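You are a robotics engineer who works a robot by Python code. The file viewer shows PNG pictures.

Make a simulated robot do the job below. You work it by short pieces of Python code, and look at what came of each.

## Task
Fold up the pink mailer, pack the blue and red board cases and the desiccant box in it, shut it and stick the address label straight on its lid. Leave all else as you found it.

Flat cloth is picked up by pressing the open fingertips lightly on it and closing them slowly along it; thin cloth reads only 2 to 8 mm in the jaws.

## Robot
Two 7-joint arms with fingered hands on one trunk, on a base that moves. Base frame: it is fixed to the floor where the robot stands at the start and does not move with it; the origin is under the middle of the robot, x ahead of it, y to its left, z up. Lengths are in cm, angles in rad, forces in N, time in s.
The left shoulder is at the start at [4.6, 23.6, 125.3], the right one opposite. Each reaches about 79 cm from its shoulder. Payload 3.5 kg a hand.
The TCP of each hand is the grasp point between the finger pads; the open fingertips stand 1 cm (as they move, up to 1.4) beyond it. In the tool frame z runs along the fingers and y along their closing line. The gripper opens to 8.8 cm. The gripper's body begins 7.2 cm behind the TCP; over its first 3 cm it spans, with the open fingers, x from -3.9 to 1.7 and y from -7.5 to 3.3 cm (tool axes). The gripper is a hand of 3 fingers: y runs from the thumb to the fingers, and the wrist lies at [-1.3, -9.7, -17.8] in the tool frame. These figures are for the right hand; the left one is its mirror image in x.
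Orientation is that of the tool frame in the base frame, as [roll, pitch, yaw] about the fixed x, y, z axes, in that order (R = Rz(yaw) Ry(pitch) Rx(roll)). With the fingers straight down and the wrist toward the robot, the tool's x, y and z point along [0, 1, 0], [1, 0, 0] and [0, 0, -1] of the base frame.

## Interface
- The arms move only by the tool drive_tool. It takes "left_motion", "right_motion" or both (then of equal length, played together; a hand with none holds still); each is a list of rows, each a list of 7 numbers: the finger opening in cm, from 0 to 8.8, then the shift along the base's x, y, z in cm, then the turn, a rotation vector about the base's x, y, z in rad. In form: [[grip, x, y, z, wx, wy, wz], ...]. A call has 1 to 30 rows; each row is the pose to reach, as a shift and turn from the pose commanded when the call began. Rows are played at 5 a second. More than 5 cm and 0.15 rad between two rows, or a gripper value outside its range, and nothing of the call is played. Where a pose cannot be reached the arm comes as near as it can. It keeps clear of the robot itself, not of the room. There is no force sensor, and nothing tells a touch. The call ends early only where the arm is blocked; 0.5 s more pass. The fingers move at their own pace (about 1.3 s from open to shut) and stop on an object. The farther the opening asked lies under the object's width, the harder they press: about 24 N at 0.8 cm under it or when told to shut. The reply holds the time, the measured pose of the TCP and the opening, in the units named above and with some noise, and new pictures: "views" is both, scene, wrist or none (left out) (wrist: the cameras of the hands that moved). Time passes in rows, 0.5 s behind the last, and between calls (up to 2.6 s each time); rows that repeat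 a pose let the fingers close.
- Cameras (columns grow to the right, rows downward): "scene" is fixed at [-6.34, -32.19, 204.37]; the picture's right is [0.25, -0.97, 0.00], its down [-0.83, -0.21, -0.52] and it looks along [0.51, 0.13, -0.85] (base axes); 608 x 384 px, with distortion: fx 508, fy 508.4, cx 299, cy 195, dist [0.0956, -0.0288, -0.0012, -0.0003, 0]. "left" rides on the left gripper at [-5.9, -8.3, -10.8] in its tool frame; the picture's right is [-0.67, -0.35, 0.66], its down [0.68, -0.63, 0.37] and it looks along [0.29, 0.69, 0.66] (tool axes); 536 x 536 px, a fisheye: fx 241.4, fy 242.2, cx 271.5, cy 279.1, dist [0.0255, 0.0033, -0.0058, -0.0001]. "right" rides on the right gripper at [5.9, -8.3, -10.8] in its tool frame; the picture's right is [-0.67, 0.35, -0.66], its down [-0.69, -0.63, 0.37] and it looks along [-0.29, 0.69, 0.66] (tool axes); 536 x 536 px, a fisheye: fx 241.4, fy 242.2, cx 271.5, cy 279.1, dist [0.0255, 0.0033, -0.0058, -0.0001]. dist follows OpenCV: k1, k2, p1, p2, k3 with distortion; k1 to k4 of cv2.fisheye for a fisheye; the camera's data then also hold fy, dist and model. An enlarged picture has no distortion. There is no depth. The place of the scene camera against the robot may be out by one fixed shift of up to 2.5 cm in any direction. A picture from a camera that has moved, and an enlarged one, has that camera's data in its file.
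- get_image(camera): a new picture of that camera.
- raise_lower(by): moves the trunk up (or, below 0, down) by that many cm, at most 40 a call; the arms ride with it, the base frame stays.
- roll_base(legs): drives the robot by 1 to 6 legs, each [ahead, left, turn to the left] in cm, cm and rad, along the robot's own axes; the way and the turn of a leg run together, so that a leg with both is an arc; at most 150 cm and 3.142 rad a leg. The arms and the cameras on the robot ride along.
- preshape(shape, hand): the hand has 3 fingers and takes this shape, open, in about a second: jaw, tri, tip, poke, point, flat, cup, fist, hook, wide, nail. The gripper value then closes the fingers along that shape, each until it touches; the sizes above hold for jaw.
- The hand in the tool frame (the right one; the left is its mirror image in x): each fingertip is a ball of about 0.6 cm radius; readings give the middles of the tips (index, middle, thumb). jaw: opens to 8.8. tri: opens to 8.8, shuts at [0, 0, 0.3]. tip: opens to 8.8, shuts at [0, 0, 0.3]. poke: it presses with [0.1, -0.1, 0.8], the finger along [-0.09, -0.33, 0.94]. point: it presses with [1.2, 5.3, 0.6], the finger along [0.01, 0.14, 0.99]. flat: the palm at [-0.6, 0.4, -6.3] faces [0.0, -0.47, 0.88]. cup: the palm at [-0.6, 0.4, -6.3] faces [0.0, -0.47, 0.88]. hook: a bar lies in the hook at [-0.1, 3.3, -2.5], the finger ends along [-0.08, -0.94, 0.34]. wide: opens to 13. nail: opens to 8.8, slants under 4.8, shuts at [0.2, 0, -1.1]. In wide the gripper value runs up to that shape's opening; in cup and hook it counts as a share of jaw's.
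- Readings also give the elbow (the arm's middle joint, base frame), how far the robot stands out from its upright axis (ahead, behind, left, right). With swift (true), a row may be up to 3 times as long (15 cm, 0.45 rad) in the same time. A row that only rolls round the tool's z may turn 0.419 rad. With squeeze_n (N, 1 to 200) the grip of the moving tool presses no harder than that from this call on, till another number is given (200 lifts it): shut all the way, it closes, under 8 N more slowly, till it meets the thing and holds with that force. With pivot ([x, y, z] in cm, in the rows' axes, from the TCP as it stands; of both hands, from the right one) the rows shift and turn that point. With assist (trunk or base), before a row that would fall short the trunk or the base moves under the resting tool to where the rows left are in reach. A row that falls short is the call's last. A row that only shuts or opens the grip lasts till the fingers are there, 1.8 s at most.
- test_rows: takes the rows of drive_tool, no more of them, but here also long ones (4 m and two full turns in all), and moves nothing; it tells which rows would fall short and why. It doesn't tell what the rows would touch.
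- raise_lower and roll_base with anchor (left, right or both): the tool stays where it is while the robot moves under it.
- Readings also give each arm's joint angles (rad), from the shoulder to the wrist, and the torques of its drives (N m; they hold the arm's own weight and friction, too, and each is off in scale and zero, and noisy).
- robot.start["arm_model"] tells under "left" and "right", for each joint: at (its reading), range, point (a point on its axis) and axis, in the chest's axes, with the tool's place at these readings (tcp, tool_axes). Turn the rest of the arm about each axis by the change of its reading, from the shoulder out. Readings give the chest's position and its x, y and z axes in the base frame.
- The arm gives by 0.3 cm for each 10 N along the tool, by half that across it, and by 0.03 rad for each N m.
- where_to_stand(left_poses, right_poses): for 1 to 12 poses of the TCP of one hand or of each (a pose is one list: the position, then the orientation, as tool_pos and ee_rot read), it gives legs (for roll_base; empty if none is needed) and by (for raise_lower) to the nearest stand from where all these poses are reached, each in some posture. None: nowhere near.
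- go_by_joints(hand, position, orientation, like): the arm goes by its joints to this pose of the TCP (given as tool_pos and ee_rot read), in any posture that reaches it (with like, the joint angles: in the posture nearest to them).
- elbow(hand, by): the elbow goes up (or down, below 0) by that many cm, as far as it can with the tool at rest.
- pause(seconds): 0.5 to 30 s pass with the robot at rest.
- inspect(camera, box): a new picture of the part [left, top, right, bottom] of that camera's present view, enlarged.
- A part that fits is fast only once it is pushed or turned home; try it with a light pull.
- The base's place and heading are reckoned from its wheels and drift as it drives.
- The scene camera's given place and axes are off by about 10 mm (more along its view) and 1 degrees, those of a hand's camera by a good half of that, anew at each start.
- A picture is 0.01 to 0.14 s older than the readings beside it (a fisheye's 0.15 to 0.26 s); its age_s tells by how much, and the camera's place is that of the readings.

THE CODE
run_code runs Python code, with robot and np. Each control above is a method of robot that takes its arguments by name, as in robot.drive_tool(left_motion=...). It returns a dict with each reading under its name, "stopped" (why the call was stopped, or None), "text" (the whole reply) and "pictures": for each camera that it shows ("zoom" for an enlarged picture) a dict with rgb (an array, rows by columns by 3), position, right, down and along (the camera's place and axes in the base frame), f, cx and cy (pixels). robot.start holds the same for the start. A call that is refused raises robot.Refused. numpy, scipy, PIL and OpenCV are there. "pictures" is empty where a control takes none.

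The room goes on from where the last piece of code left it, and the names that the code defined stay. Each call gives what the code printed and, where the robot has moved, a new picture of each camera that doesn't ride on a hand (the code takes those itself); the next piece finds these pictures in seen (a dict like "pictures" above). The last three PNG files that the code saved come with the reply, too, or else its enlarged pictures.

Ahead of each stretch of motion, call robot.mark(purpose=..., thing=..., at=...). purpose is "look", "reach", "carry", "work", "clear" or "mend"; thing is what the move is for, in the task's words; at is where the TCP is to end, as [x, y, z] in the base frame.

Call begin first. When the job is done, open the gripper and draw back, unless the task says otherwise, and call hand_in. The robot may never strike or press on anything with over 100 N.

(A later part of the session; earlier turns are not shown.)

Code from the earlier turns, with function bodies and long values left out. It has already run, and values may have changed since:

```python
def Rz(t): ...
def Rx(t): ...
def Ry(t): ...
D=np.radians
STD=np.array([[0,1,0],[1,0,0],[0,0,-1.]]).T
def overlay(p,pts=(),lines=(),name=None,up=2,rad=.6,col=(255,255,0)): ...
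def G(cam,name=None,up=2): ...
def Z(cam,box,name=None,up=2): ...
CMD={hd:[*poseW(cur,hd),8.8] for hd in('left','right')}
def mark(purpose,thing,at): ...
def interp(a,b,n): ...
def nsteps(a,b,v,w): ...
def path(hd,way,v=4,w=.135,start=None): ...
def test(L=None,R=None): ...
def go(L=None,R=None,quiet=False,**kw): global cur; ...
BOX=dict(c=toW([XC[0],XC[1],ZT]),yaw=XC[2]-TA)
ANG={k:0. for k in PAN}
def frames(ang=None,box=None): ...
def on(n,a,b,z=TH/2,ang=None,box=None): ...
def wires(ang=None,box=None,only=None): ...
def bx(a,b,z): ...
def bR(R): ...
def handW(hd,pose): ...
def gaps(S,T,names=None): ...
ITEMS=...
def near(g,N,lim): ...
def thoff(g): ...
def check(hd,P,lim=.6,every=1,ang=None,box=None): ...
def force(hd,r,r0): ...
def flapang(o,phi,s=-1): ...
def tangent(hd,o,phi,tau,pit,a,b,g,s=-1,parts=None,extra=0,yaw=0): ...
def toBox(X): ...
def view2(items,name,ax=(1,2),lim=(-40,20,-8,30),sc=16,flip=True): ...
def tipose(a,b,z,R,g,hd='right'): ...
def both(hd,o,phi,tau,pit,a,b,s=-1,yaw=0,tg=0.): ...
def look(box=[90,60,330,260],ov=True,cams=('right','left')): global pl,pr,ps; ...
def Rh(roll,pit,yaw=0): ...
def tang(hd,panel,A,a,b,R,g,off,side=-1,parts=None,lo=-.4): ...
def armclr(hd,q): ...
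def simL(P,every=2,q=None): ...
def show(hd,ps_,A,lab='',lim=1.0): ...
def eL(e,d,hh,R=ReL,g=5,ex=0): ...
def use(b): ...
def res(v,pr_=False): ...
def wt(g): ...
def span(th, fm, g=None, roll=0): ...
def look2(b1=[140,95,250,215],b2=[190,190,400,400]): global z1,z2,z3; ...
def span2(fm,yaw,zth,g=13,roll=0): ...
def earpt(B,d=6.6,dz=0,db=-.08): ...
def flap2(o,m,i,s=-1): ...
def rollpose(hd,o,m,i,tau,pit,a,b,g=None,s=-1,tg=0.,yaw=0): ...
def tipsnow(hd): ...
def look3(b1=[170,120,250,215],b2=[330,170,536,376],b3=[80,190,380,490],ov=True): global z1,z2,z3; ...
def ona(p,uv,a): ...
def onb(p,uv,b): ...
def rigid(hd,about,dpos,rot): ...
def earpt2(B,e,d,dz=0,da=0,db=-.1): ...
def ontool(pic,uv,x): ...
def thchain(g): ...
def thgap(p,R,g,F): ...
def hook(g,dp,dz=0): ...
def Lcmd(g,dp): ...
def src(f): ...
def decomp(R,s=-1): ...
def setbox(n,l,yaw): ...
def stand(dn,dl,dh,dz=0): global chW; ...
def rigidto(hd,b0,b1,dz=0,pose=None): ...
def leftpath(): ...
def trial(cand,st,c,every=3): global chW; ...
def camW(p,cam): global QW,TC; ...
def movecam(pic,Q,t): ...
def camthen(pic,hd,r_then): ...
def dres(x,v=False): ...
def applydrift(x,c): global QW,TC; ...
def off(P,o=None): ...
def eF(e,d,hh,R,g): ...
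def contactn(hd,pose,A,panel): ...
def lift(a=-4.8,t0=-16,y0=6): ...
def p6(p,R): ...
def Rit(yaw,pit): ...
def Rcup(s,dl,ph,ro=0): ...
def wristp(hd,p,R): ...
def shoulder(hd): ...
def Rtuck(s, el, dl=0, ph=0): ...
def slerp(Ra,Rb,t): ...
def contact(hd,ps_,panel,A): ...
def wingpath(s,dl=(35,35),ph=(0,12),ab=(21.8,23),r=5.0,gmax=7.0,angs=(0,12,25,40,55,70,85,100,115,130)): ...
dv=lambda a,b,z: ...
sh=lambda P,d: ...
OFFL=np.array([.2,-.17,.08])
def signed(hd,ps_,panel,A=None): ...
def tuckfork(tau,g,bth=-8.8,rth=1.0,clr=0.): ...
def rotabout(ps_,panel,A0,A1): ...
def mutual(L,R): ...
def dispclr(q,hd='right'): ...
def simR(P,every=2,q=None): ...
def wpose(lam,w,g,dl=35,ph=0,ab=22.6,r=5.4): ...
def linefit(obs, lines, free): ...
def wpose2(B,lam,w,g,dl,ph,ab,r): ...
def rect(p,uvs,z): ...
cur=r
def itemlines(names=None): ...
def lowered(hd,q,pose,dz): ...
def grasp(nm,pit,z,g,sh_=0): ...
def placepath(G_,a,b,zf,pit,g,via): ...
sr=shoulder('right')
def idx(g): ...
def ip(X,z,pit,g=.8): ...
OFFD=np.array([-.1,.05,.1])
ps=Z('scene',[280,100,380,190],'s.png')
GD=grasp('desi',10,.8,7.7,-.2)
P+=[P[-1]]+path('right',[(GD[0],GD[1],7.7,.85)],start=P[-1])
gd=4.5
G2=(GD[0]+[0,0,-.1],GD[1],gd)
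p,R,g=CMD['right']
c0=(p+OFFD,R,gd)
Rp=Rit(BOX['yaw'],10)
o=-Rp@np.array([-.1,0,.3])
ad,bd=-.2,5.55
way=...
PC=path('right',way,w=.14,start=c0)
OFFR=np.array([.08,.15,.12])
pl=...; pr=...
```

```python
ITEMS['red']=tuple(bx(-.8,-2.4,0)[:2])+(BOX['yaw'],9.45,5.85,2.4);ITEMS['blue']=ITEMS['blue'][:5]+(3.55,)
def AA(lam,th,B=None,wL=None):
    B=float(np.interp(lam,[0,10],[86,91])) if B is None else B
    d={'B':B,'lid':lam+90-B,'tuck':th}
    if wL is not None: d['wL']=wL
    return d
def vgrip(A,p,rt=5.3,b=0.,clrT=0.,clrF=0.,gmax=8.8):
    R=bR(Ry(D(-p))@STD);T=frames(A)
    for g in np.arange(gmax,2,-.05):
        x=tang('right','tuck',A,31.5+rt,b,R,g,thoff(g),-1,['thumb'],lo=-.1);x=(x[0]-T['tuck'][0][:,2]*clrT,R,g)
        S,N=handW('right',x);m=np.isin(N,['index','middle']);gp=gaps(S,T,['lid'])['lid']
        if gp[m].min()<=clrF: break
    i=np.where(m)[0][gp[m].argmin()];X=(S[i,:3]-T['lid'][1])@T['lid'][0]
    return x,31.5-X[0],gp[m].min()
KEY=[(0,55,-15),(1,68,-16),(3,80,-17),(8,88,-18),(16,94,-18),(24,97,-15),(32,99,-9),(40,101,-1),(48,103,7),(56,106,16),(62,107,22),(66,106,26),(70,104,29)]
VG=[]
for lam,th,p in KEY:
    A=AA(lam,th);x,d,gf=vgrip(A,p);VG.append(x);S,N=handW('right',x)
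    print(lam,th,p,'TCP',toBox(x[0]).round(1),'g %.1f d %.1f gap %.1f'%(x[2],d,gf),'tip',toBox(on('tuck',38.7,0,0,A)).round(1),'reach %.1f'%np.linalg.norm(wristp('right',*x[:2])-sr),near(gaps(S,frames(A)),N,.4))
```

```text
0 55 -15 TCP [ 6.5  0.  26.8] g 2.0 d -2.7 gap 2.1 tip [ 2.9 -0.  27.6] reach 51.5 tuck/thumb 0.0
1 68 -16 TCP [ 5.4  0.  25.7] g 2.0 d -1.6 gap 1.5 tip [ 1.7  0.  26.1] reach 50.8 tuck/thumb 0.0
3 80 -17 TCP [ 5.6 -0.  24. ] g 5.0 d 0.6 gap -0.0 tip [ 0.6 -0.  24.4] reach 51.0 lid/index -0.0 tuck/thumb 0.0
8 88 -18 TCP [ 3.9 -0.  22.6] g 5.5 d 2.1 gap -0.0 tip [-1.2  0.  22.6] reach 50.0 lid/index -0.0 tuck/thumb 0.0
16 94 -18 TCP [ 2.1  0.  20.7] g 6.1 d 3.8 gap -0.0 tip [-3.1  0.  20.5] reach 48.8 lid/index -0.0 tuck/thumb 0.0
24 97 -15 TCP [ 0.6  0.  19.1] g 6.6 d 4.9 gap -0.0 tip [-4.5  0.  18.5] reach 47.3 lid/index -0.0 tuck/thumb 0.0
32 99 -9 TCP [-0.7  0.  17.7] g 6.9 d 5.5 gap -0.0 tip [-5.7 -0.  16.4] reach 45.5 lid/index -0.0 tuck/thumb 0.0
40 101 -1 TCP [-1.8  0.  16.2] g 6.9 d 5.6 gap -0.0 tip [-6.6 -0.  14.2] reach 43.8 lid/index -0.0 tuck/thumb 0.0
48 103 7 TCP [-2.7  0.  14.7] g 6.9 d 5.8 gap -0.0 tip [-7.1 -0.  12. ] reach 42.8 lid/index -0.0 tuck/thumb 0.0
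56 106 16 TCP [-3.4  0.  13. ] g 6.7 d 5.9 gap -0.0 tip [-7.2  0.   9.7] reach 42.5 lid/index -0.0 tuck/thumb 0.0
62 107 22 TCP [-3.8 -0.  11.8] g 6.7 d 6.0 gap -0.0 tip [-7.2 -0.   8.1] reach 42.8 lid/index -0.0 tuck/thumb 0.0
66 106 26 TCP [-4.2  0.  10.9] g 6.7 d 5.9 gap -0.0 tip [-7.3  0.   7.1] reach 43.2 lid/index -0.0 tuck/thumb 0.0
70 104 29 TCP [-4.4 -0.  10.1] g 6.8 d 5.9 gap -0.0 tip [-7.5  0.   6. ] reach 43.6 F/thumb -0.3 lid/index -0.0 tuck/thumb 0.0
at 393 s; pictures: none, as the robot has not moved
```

```python
def vg2(A,g,rt=5.3,b=0.,clrF=0.,pmin=-26):
    T=frames(A);lam=A['B']+A['lid']-90
    for p in np.arange(lam-5,pmin-.1,-.5):
        R=bR(Ry(D(-p))@STD);x=tang('right','tuck',A,31.5+rt,b,R,g,thoff(g),-1,['thumb'],lo=-.1)
        S,N=handW('right',x);m=np.isin(N,['index','middle']);gp=gaps(S,T,['lid'])['lid']
        if gp[m].min()<=clrF: break
    i=np.where(m)[0][gp[m].argmin()];X=(S[i,:3]-T['lid'][1])@T['lid'][0]
    return x,p,31.5-X[0],gp[m].min()
KEY=[(0,55,5.8,-20),(1,68,5.8,-22),(3,80,5.8,-24),(8,88,5.8,-26),(16,94,5.8,-26),(24,97,6.3,-26),(32,99,6.8,-26),(40,101,6.8,-26)]
VG=[]
for lam,th,g,pm in KEY:
    A=AA(lam,th);x,p,d,gf=vg2(A,g,pmin=pm);VG.append(x)
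    print(lam,th,'p',p,'TCP',toBox(x[0]).round(1),'d %.1f gap %.1f'%(d,gf),'reach %.1f'%np.linalg.norm(wristp('right',*x[:2])-sr))
p,R,g=CMD['right'];c0=(p+OFFR,R,6.6);s0=VG[0];R0=bR(STD)
way=[(c0[0]+[0,0,.3],R,6.6,.3),(c0[0]+dv(-.5,0,3.6),R,6.6,2),(bx(-3,4,12.5),slerp(R,R0,.1),6,3.2),(bx(-4.2,2,22),slerp(R,R0,.5),5.8,3.6),(bx(-3,.5,30),slerp(R,R0,.85),5.8,3.6),(bx(3,0,31),slerp(R0,s0[1],.3),5.8,3),(s0[0]+dv(-.3,0,2.4),s0[1],5.8,2.5),(s0[0]+dv(.3,0,.6),s0[1],5.8,1.2)]
PV=[c0]+path('right',way,w=.145,start=c0);print(len(PV));check('right',PV[2:],1.3);qs=simR(PV,3);simR(VG,1,qs[-1])
# left guide
RG=Rh(-28,25,0)
def guide(A,w,u=7.,d=5.,clr=0.):
    A=dict(A,wL=w);x=tang('left','wL',A,15.9+u,11.35+d,RG,.5,np.array([-.5,.8,.3]),-1,None);return (x[0]-frames(A)['wL'][0][:,2]*clr,RG,.5)
g0=guide(AA(0,55),81,clr=1.2);print(toBox(g0[0]))
PG=path('left',[(g0[0]+dv(0,1.5,0),RG,.5,2),g0+(1,)],w=.12);check('left',PG,1.3);ql=simL(PG,2)
GG=[guide(AA(l_,t_),w) for (l_,t_,_,_),w in zip(KEY,(72,76,83,92,97,97,96,95))]
for x,k in zip(GG,KEY): 
    S,N=handW('left',x);print(k[0],toBox(x[0]).round(1),near(gaps(S,frames(dict(AA(k[0],k[1]),wL=96))),N,1.))
print(mutual(GG,VG));simL(GG,2,ql[-1])
```

```text
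0 55 p -20.0 TCP [ 8.2  0.  26. ] d -1.2 gap 2.2 reach 53.7
1 68 p -22.0 TCP [ 7.   0.  24.8] d 0.1 gap 1.0 reach 53.2
3 80 p -24.0 TCP [ 5.8  0.  23.5] d 1.6 gap 0.4 reach 52.7
8 88 p -22.5 TCP [ 4.  -0.  22.3] d 2.7 gap -0.0 reach 51.1
16 94 p -13.5 TCP [ 2.  -0.  21.1] d 3.2 gap -0.0 reach 47.8
24 97 p -11.5 TCP [ 0.5  0.  19.4] d 4.4 gap -0.0 reach 46.5
32 99 p -8.0 TCP [-0.7 -0.  17.8] d 5.3 gap -0.0 reach 45.3
40 101 p 0.0 TCP [-1.9  0.  16.3] d 5.5 gap -0.0 reach 43.7
23
   right 1 tuck/wrist 1.3 
   right 19 tuck/thumb 1.1 
   right 20 tuck/thumb 0.6 
  2 [ 1.11  0.28 -1.07  1.42  1.17 -1.14  0.27] err 0.0 elb [  8. -82.  23.] wr [ 13. -53.  23.] disp 22.7 table 23.2
  5 [ 1.17  0.36 -1.03  1.7   1.18 -1.41  0.7 ] err 0.0 elb [  9. -83.  25.] wr [  9. -54.  30.] disp 23.4 table 25.5
  8 [ 1.26  0.35 -0.99  1.83  1.22 -1.79  1.32] err 0.0 elb [ 10. -82.  28.] wr [  5. -54.  36.] disp 26.0 table 28.0
  11 [ 1.42  0.33 -0.97  1.86  1.49 -2.21  1.96] err 0.0 elb [ 11. -79.  33.] wr [  3. -53.  41.] disp 31.0 table 32.6
  14 [ 1.7   0.38 -1.06  1.76  1.92 -2.44  2.56] err 0.0 elb [ 11. -78.  42.] wr [  3. -51.  48.] disp 37.2 table 40.7
  17 [ 1.72  0.39 -1.02  1.48  1.98 -2.42  2.53] err 0.0 elb [ 11. -78.  42.] wr [ 10. -50.  50.] disp 37.5 table 41.1
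  20 [ 1.64  0.3  -0.85  1.11  1.91 -2.35  2.17] err 0.0 elb [ 11. -76.  39.] wr [ 20. -51.  48.] disp 36.6 table 39.3
  22 [ 1.6   0.29 -0.85  1.1   1.84 -2.31  2.12] err 0.0 elb [ 11. -76.  38.] wr [ 21. -51.  47.] disp 36.1 table 38.1
  0 [ 1.59  0.29 -0.85  1.12  1.83 -2.31  2.14] err 0.0 elb [ 11. -77.  38.] wr [ 20. -51.  46.] disp 35.9 table 37.7
  1 [ 1.56  0.29 -0.86  1.15  1.87 -2.31  2.17] err 0.0 elb [ 11. -77.  37.] wr [ 20. -51.  45.] disp 35.4 table 36.9
  2 [ 1.53  0.29 -0.87  1.18  1.89 -2.31  2.2 ] err 0.0 elb [ 11. -77.  36.] wr [ 19. -51.  44.] disp 34.9 table 36.0
  3 [ 1.5   0.31 -0.91  1.29  1.89 -2.31  2.29] err 0.0 elb [ 11. -78.  35.] wr [ 17. -51.  42.] disp 33.9 table 35.1
  4 [ 1.49  0.33 -1.    1.48  1.8  -2.32  2.45] err 0.0 elb [ 11. -78.  35.] wr [ 12. -50.  41.] disp 33.0 table 34.6
  5 [ 1.46  0.32 -1.05  1.55  1.76 -2.32  2.52] err 0.0 elb [ 11. -78.  34.] wr [ 10. -50.  39.] disp 32.3 table 33.7
  6 [ 1.45  0.31 -1.11  1.61  1.71 -2.33  2.6 ] err 0.0 elb [ 11. -78.  33.] wr [  7. -50.  37.] disp 31.8 table 32.9
  7 [ 1.45  0.29 -1.21  1.69  1.63 -2.38  2.74] err 0.0 elb [ 11. -78.  33.] wr [  4. -50.  34.] disp 31.9 table 32.6
[ 3.39 14.71 14.52]
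   left 6 wL/thumb 1.2 
  1 [ 0.4   0.73 -0.26  1.9   0.91 -0.95  0.64] err 0.0 elb [-25. -21.  16.] wr [  2. -27.  24.] handle 10.1 post 15.6 maxl -21.1
  3 [ 0.43  0.72 -0.24  1.86  1.06 -0.92  0.68] err 0.0 elb [-24. -21.  17.] wr [  3. -26.  24.] handle 9.7 post 14.9 maxl -21.1
  5 [ 0.44  0.7  -0.24  1.85  1.11 -0.91  0.72] err 0.0 elb [-24. -21.  17.] wr [  4. -26.  25.] handle 10.0 post 15.2 maxl -21.5
  6 [ 0.44  0.69 -0.24  1.86  1.08 -0.92  0.74] err 0.0 elb [-23. -22.  16.] wr [  4. -27.  25.] handle 10.4 post 15.7 maxl -21.8
0 [ 3.6 14.5 14.5] 
1 [ 3.2 14.1 14.4] 
3 [ 2.6 13.3 14.3] 
8 [ 1.5 12.4 13.8] wL/index 0.3
16 [ 0.5 12.  12.9] wL/index -0.1
24 [-0.1 12.  11.9] wL/index -0.1
32 [-0.7 12.1 10.9] wL/index 0.0
40 [-1.1 12.2  9.8] wL/index 0.1 oL/thumb 0.7 mL/thumb 0.5 iL/thumb 0.5
[16.2 15.2 13.8 12.6 12.  10.7  9.2  7.1]
  1 [ 0.44  0.68 -0.24  1.88  1.06 -0.93  0.76] err 0.0 elb [-23. -22.  16.] wr [  3. -28.  24.] handle 10.8 post 16.2 maxl -22.1
  3 [ 0.38  0.65 -0.25  1.96  1.   -0.95  0.81] err 0.0 elb [-25. -23.  15.] wr [  2. -29.  24.] handle 12.0 post 17.6 maxl -22.8
  5 [ 0.3   0.64 -0.25  1.99  0.96 -0.91  0.78] err 0.0 elb [-27. -23.  14.] wr [ -0. -30.  22.] handle 12.9 post 18.4 maxl -23.3
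  7 [ 0.25  0.64 -0.26  1.97  0.95 -0.84  0.72] err 0.0 elb [-28. -24.  14.] wr [ -1. -29.  20.] handle 13.3 post 18.7 maxl -23.7
at 393 s; pictures: none, as the robot has not moved
```

```python
RHO=32
def Rv(p): return bR(Ry(D(-p))@Rx(D(RHO))@STD)
def vg2(A,g,rt=5.3,b=0.,clrF=0.,pmin=-26):
    T=frames(A);lam=A['B']+A['lid']-90
    for p in np.arange(lam-5,pmin-.1,-.5):
        R=Rv(p);x=tang('right','tuck',A,31.5+rt,b,R,g,thoff(g),-1,['thumb'],lo=-.1)
        S,N=handW('right',x);m=np.isin(N,['index','middle']);gp=gaps(S,T,['lid'])['lid']
        if gp[m].min()<=clrF: break
    i=np.where(m)[0][gp[m].argmin()];X=(S[i,:3]-T['lid'][1])@T['lid'][0]
    return x,p,31.5-X[0],gp[m].min()
KEY=[(0,55,5.8,-22),(1,68,5.8,-24),(3,80,5.8,-26),(8,88,5.8,-28),(16,94,5.8,-28),(24,97,6.2,-28),(32,99,6.6,-28),(40,101,6.6,-28),(48,103,6.6,0),(56,106,6.6,0),(62,107,6.6,0),(67,106,6.6,0)]
VG=[]
for lam,th,g,pm in KEY:
    A=AA(lam,th);x,p,d,gf=vg2(A,g,pmin=pm);VG.append(x);S,N=handW('right',x)
    print(lam,th,'p',p,'TCP',toBox(x[0]).round(1),'d %.1f gap %.1f'%(d,gf),'reach %.1f'%np.linalg.norm(wristp('right',*x[:2])-sr),near(gaps(S,frames(A)),N,.5),'palm %.1f'%min(v[np.isin(N,['palm','thenar'])].min() for v in gaps(S,frames(A)).values()))
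p,R,g=CMD['right'];c0=(p+OFFR,R,6.6);s0=VG[0];R0=Rv(0)
way=[(c0[0]+[0,0,.3],R,6.6,.3),(c0[0]+dv(-.8,0,3.6),R,6.6,2),(bx(-3.5,4,12.5),slerp(R,R0,.1),6,3.2),(bx(-4.5,2,22),slerp(R,R0,.5),5.8,3.6),(bx(-3,.5,30),slerp(R,R0,.85),5.8,3.6),(bx(3,0,31.2),slerp(R0,s0[1],.3),5.8,3),(s0[0]+dv(-.3,0,2.6),s0[1],5.8,2.5),(s0[0]+dv(.3,0,.7),s0[1],5.8,1.2)]
PV=[c0]+path('right',way,w=.145,start=c0);print(len(PV));check('right',PV[2:],1.3);qs=simR(PV,3);simR(VG,2,qs[-1])
print(mutual(GG,VG[:8]),mutual(PG,PV).min())
test(R=off(PV+VG[:7],OFFR))
```

```text
0 55 p -22.0 TCP [ 8.1 -0.1 25.9] d -0.5 gap 1.8 reach 46.4 tuck/thumb 0.0 palm 4.5
1 68 p -24.0 TCP [ 7.  -0.1 24.7] d 0.8 gap 0.8 reach 45.9 tuck/thumb 0.0 palm 4.3
3 80 p -26.0 TCP [ 5.8 -0.1 23.4] d 2.3 gap 0.1 reach 45.3 lid/middle 0.1 tuck/thumb 0.0 palm 3.5
8 88 p -20.0 TCP [ 4.  -0.1 22.4] d 2.9 gap -0.0 reach 42.7 lid/middle -0.0 tuck/thumb 0.0 palm 2.9
16 94 p -11.0 TCP [ 2.  -0.1 21.2] d 3.3 gap -0.0 reach 39.5 lid/middle -0.0 tuck/thumb 0.0 palm 2.5
24 97 p -8.0 TCP [ 0.5 -0.1 19.6] d 4.3 gap -0.0 reach 38.1 lid/middle -0.0 tuck/thumb 0.0 palm 2.1
32 99 p -4.0 TCP [-0.8 -0.1 18. ] d 5.2 gap -0.0 reach 36.9 lid/middle -0.0 tuck/thumb 0.0 palm 1.6
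40 101 p 4.0 TCP [-2.  -0.1 16.5] d 5.4 gap -0.0 reach 35.7 lid/middle -0.0 tuck/thumb 0.0 palm 1.4
48 103 p 12.0 TCP [-2.9 -0.1 14.9] d 5.6 gap -0.0 reach 35.2 lid/middle -0.0 tuck/thumb 0.0 palm 1.2
56 106 p 19.5 TCP [-3.5 -0.1 13.2] d 5.9 gap -0.0 reach 35.6 lid/middle -0.0 tuck/thumb 0.0 palm 0.9
62 107 p 25.5 TCP [-4.  -0.1 11.9] d 6.0 gap -0.0 reach 36.4 lid/middle -0.0 tuck/thumb 0.0 palm 0.8
67 106 p 30.5 TCP [-4.4 -0.1 10.9] d 5.9 gap -0.0 reach 37.2 F/thumb 0.5 lid/middle -0.0 tuck/thumb 0.0 palm 0.9
24
   right 20 tuck/thumb 1.2 
   right 21 tuck/thumb 0.6 
  2 [ 1.11  0.28 -1.07  1.43  1.16 -1.14  0.27] err 0.0 elb [  8. -82.  23.] wr [ 12. -53.  23.] disp 22.6 table 23.2
  5 [ 1.14  0.37 -1.01  1.72  1.17 -1.36  0.68] err 0.0 elb [  9. -84.  25.] wr [  9. -55.  30.] disp 22.3 table 24.8
  8 [ 1.13  0.4  -0.92  1.9   1.13 -1.58  1.23] err 0.0 elb [  9. -85.  25.] wr [  7. -58.  34.] disp 22.0 table 25.1
  11 [ 1.16  0.4  -0.83  2.02  1.19 -1.86  1.77] err 0.0 elb [ 10. -84.  26.] wr [  5. -59.  39.] disp 23.1 table 26.2
  14 [ 1.24  0.38 -0.76  2.05  1.33 -2.14  2.26] err 0.0 elb [ 11. -83.  28.] wr [  3. -59.  43.] disp 25.4 table 28.4
  17 [ 1.29  0.4  -0.67  1.93  1.45 -2.22  2.51] err 0.0 elb [ 11. -83.  30.] wr [  8. -59.  46.] disp 26.8 table 30.1
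  20 [ 1.27  0.39 -0.56  1.67  1.54 -2.12  2.38] err 0.0 elb [ 11. -83.  30.] wr [ 16. -60.  46.] disp 26.5 table 29.8
  23 [ 1.23  0.37 -0.53  1.54  1.52 -2.04  2.25] err 0.0 elb [ 11. -83.  29.] wr [ 20. -60.  44.] disp 25.6 table 28.6
  1 [ 1.19  0.36 -0.54  1.58  1.52 -2.04  2.29] err 0.0 elb [ 10. -83.  27.] wr [ 19. -60.  42.] disp 24.3 table 27.2
  3 [ 1.11  0.36 -0.61  1.73  1.42 -2.04  2.36] err 0.0 elb [  9. -84.  25.] wr [ 15. -60.  39.] disp 22.1 table 24.9
  5 [ 1.01  0.35 -0.75  1.94  1.14 -2.04  2.44] err 0.0 elb [  8. -85.  22.] wr [  8. -59.  35.] disp 19.5 table 21.9
  7 [ 0.93  0.34 -0.94  2.04  0.82 -2.01  2.48] err 0.0 elb [  6. -86.  20.] wr [  2. -59.  30.] disp 17.5 table 19.5
  9 [ 0.9   0.35 -1.19  2.04  0.41 -1.96  2.54] err 0.0 elb [  5. -86.  18.] wr [ -3. -59.  24.] disp 16.4 table 18.2
  11 [ 0.89  0.33 -1.36  1.97  0.16 -1.96  2.61] err 0.0 elb [  4. -86.  17.] wr [ -5. -59.  18.] disp 16.2 table 17.5
[16.3 15.2 13.9 12.9 12.1 11.3 10.8 10.5] 5.5
test 31 ['every row is in reach']
at 393 s; pictures: scene
```

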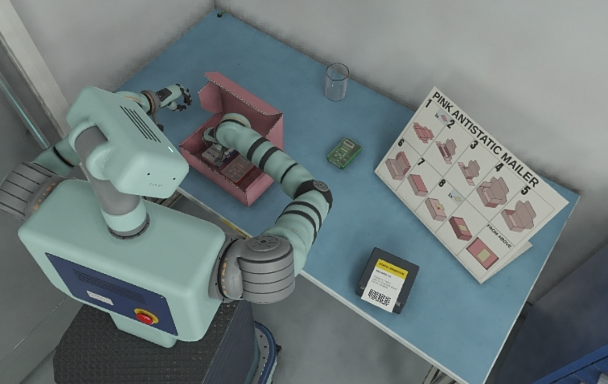

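```python
OFFR=np.array([.1,.1,.08])
cl=(CMD['left'][0]+OFFL,CMD['left'][1],.5)
PG=path('left',[(g0[0]+dv(0,1.5,0),RG,.5,2),g0+(1,)],w=.12,start=cl)
Lall=[cl]*14+PG
if test(L=off(Lall),R=off(PV,OFFR)):
    mark('reach','pink mailer (lid)',PV[-1][0])
    go(L=off(Lall),R=off(PV,OFFR),squeeze_n=25)
    print(armclr('left',cur['left_joint angles']))
    look(box=[160,50,380,230])
```

```text
test 24 ['every row is in reach']
  msg ["left joints allow a turn about the tool's z of: [4.363, -1.92]", "right joints allow a turn about the tool's z of: [1.222, -2.618]"]
t 399.0
  left W [ 19.24 -34.6   14.41] err [-0.03  0.01 -0.03] [-0.2 -0.5  0.1] open 0.57 elb [-24. -22.  16.] 
     q [0.433, 0.702, -0.239, 1.876, 1.086, -0.909, 0.745] tq [9.17, 5.07, 3.78, 3.39, 0.02, 0.48, 0.01]
  right W [ 23.66 -49.78  26.61] err [0.09 0.18 0.09] [-0.1  0.1  0.1] open 5.99 elb [ 11. -83.  28.] 
     q [1.239, 0.358, -0.515, 1.538, 1.524, -2.066, 2.264] tq [12.38, 4.1, 4.52, 2.72, -0.19, 0.13, -0.09]
handle 10.2 post 15.5 maxl -21.5
at 399 s; pictures: scene, r.png, s.png, l.png
```

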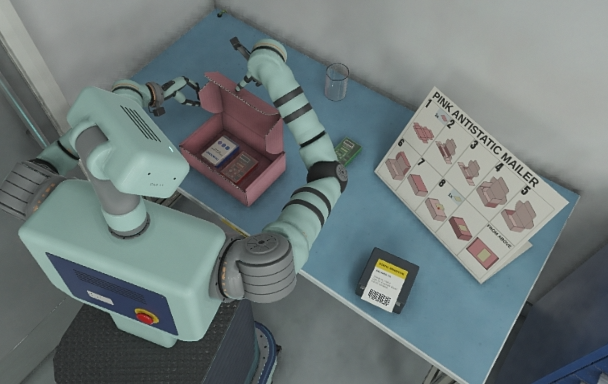

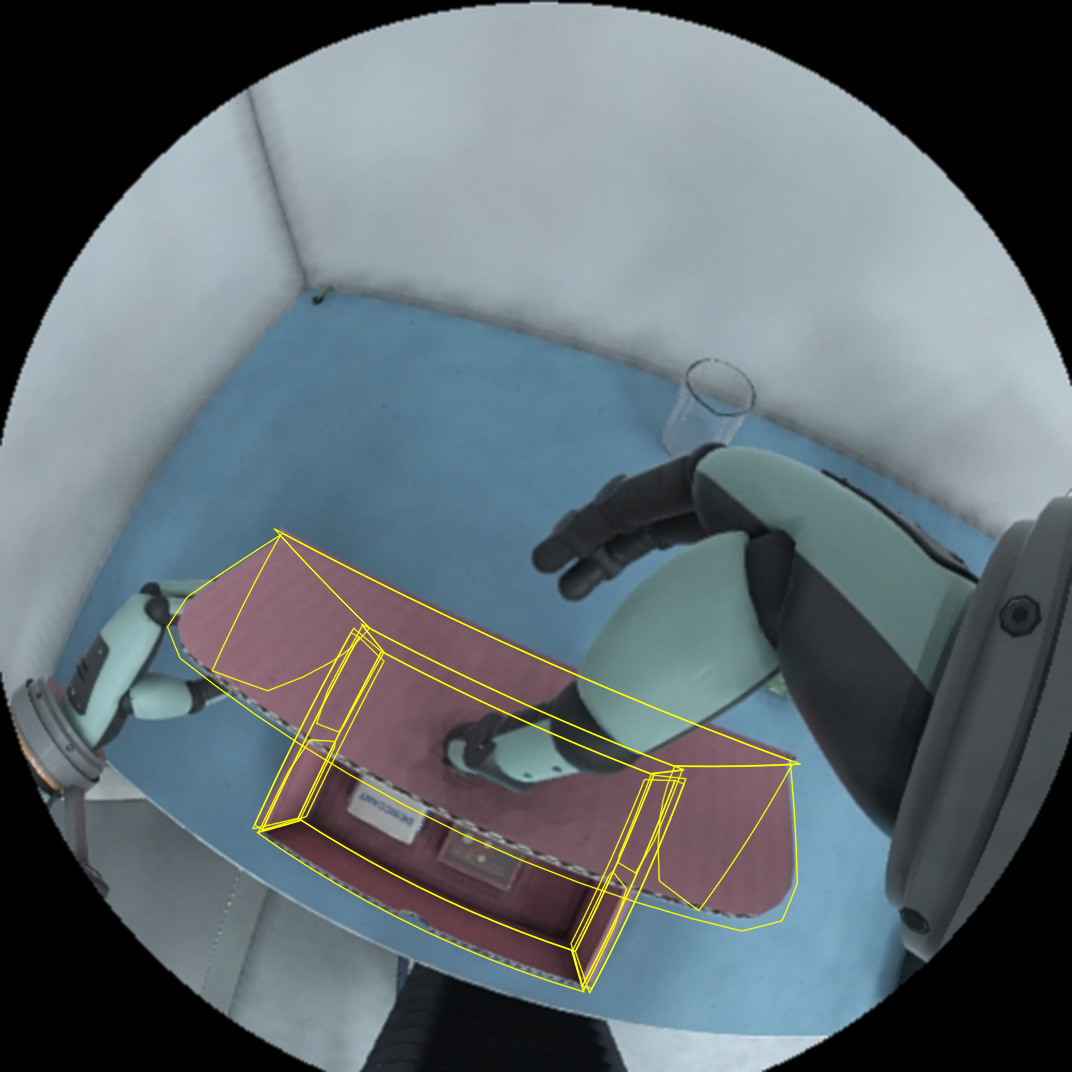

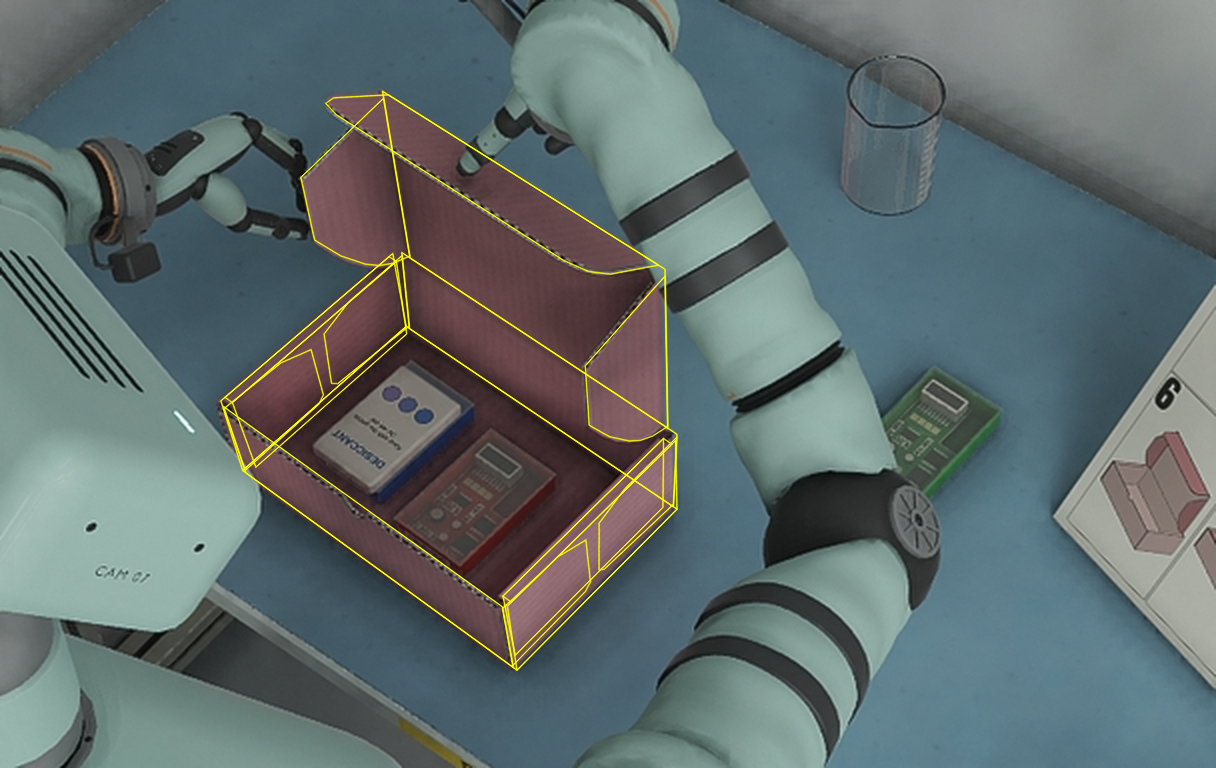

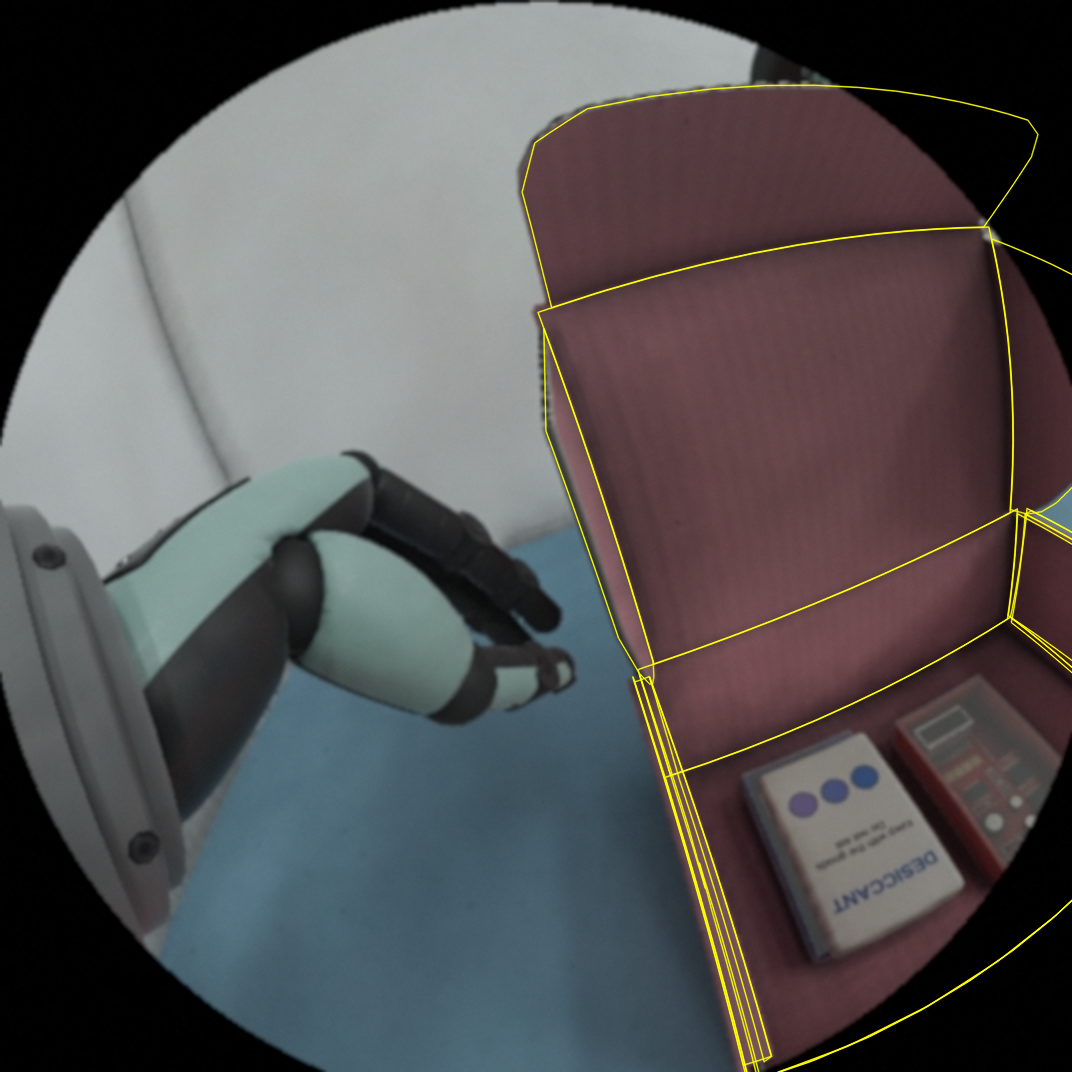

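```python
KEY=[(0,55,5.7,-22),(1,68,5.7,-24),(3,80,5.7,-26),(8,88,5.7,-28),(16,94,5.7,-28)]
VG=[vg2(AA(l_,t_),g_,rt=5.05,pmin=pm)[0] for l_,t_,g_,pm in KEY]
GG=[guide(AA(k[0],k[1]),w) for k,w in zip(KEY,(72,76,83,92,97))]
def sync2(Ls,Rs,l0,r0_,v=1.1,w=.08):
    L=[];R=[];a,b=l0,r0_
    for x,y in zip(Ls,Rs):
        n=max(nsteps(a,x,v,w),nsteps(b,y,v,w));L+=interp(a,x,n);R+=interp(b,y,n);a,b=x,y
    return L,R
L1,R1=sync2(GG,VG,PG[-1],PV[-1]);print(len(L1))
if test(L=off(L1),R=off(R1,OFFR)):
    mark('work','pink mailer (lid)',R1[-1][0]);r0=cur
    go(L=off(L1),R=off(R1,OFFR));print(force('right',cur,r0),force('left',cur,r0))
    ANG.update(AA(16,94,wL=97))
    look(box=[160,50,380,230])
```

```text
10
test 10 ['every row is in reach']
  msg ["left joints allow a turn about the tool's z of: [0.349, -1.571]", "right joints allow a turn about the tool's z of: [0.349, -5.585]"]
t 401.5
  left W [ 16.37 -37.3   12.83] err [ 0.1  -0.15 -0.  ] [-0.2 -0.5  0.1] open 0.57 elb [-27. -23.  14.] 
     q [0.33, 0.658, -0.248, 1.991, 0.974, -0.922, 0.805] tq [8.83, 5.4, 3.33, 3.59, 0.1, 0.47, 0.0]
  right W [ 17.5  -49.51  21.25] err [0.17 0.09 0.23] [ 0.2 -0.  -0.1] open 5.75 elb [  8. -85.  23.] 
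     q [1.068, 0.354, -0.674, 1.854, 1.288, -2.054, 2.421] tq [9.02, 2.36, 3.25, 1.78, -0.27, -0.35, -0.24]
[ 0.24 -3.21  6.69] [ 1.89  0.08 -0.06]
at 402 s; pictures: scene, r.png, s.png, l.png
```

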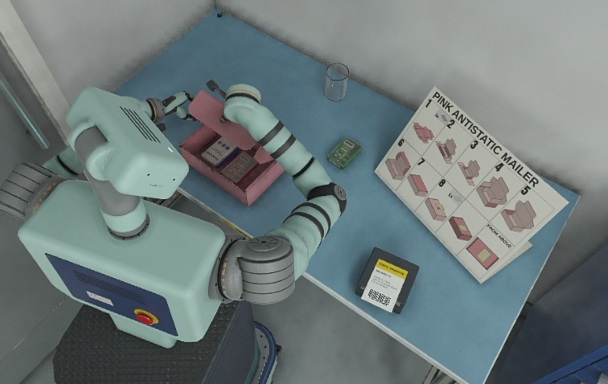

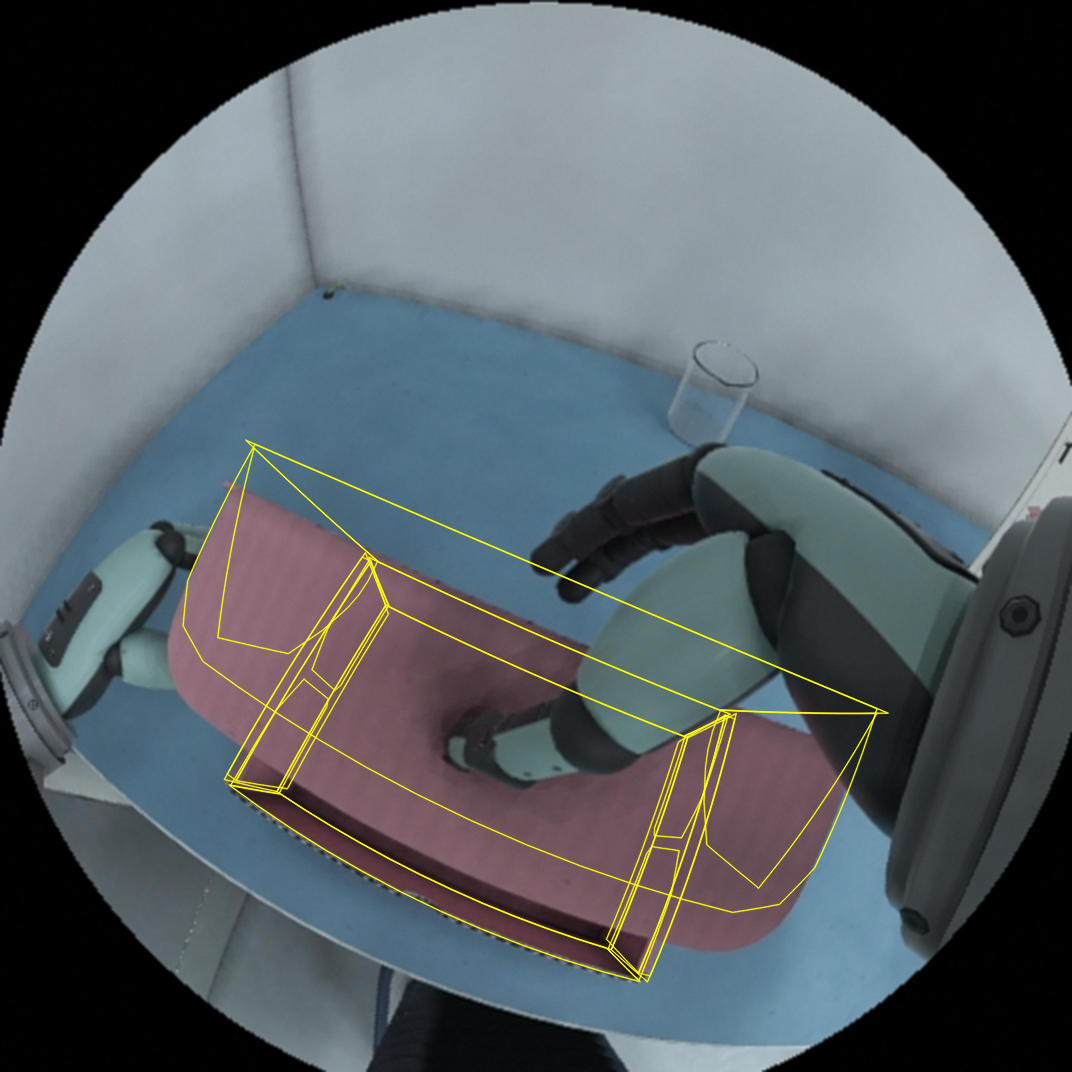

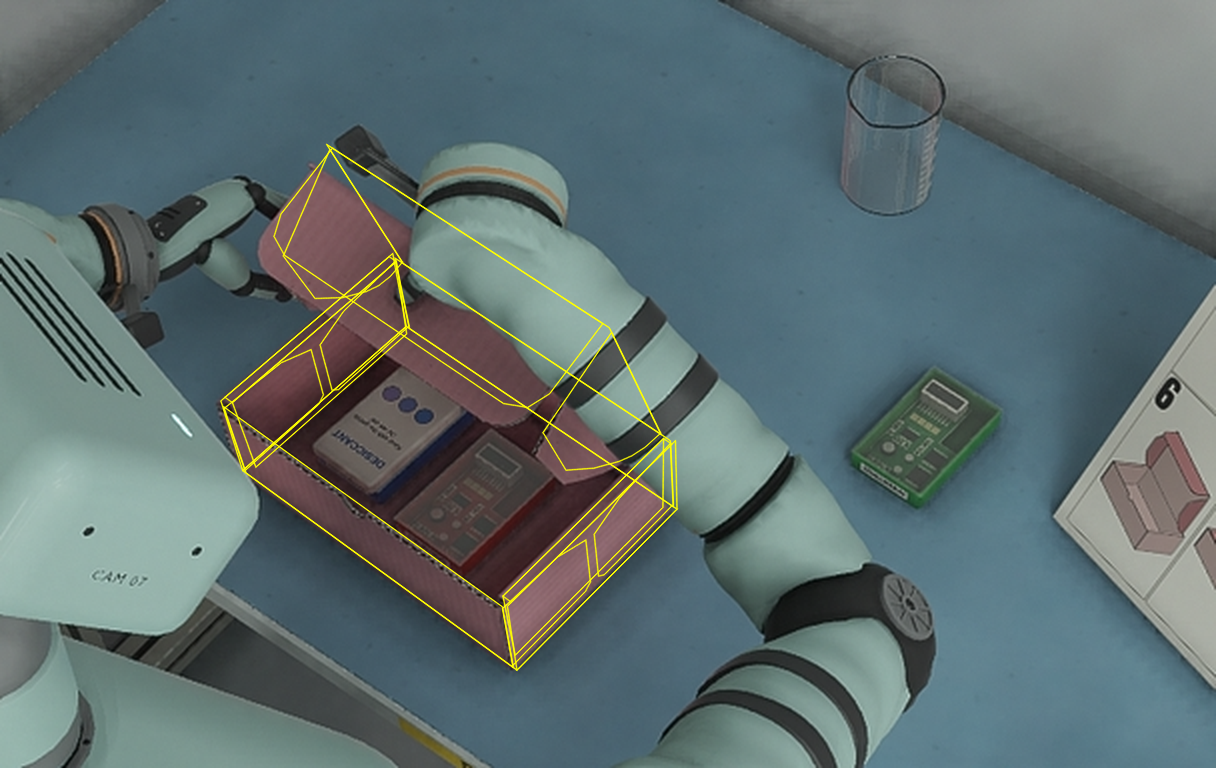

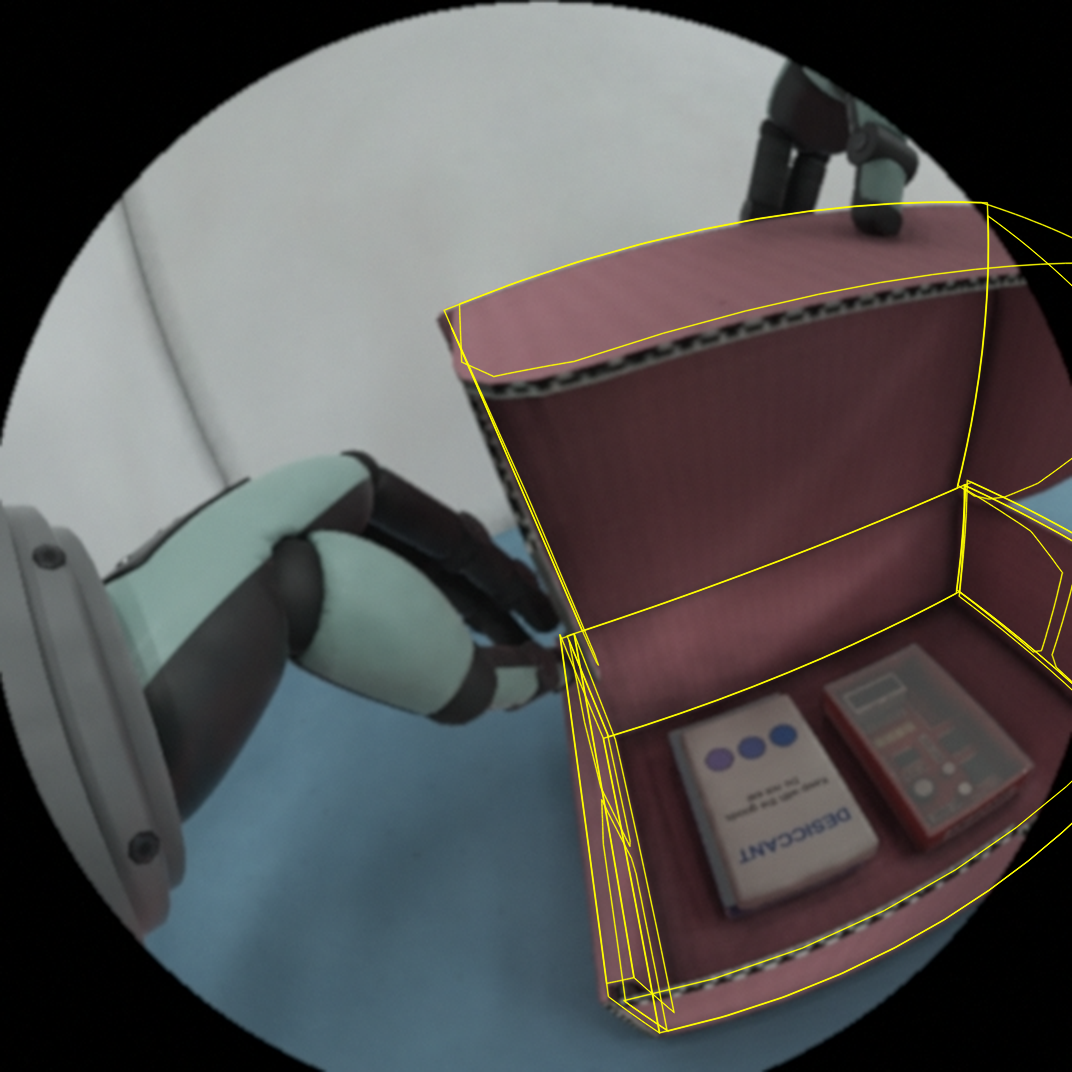

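```python
obs=[(ps,(311,165),'lid',31.5,11.35,.1),(pr,(225,484),'lid',31.5,11.35,.1),(pl,(440,319),'lid',31.5,11.35,.1),(ps,(564,484),'wR',22.75,-18.15,.1),(pl,(606,998),'F',-15.9,12.9,.1)][:4]
lines=[(pl,(640,362),'tuck',(38.7,-9),(38.7,9),.1),(pl,(900,299),'tuck',(38.7,-9),(38.7,9),.1),(pr,(330,797),'tuck',(38.7,-9),(38.7,9),.1),(pr,(600,921),'tuck',(38.7,-9),(38.7,9),.1),(ps,(400,365),'tuck',(38.7,-9),(38.7,9),.1),
       (pr,(470,595),'lid',(31.5,-11),(31.5,11),-.05),(pr,(780,718),'lid',(31.5,-11),(31.5,11),-.05),(pl,(700,231),'lid',(31.5,-11),(31.5,11),-.05),(pl,(760,566),'B',(15.9,-12),(15.9,12),.2)]
linefit(obs,lines,['lid','tuck','B','wR'])
X=tipsnow('right');T=frames();print((X-T['tuck'][1])@T['tuck'][0]);print((X-T['lid'][1])@T['lid'][0])
X=tipsnow('left');print((X-T['wL'][1])@T['wL'][0],toBox(X))
pz=Z('left',[240,270,350,380]);overlay(pz,lines=wires(),name='z.png');overlay(pl,lines=wires(),name='l.png');overlay(pr,lines=wires(),name='r.png')
```

```text
{'lid': 19.1, 'tuck': 87.8, 'B': 92.0, 'wR': 92.4}
res [0.11 0.17 0.18 0.13 0.11 0.08 0.19 0.17 0.07 0.13 0.05 0.19 0.21]
[[29.2   0.44  3.08]
 [29.64 -0.76  3.67]
 [35.18  0.07 -0.34]]
[[28.43  0.44 -2.08]
 [27.86 -0.76 -1.62]
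 [32.09  0.07  3.76]]
[[23.17 15.64 -0.49]
 [22.52 15.75 -1.72]
 [23.01 17.4  -0.84]] [[ 1.37 11.58 13.1 ]
 [ 1.37 12.78 12.4 ]
 [-0.23 11.72 12.3 ]]
at 402 s; pictures: scene, z.png, l.png, r.png
```

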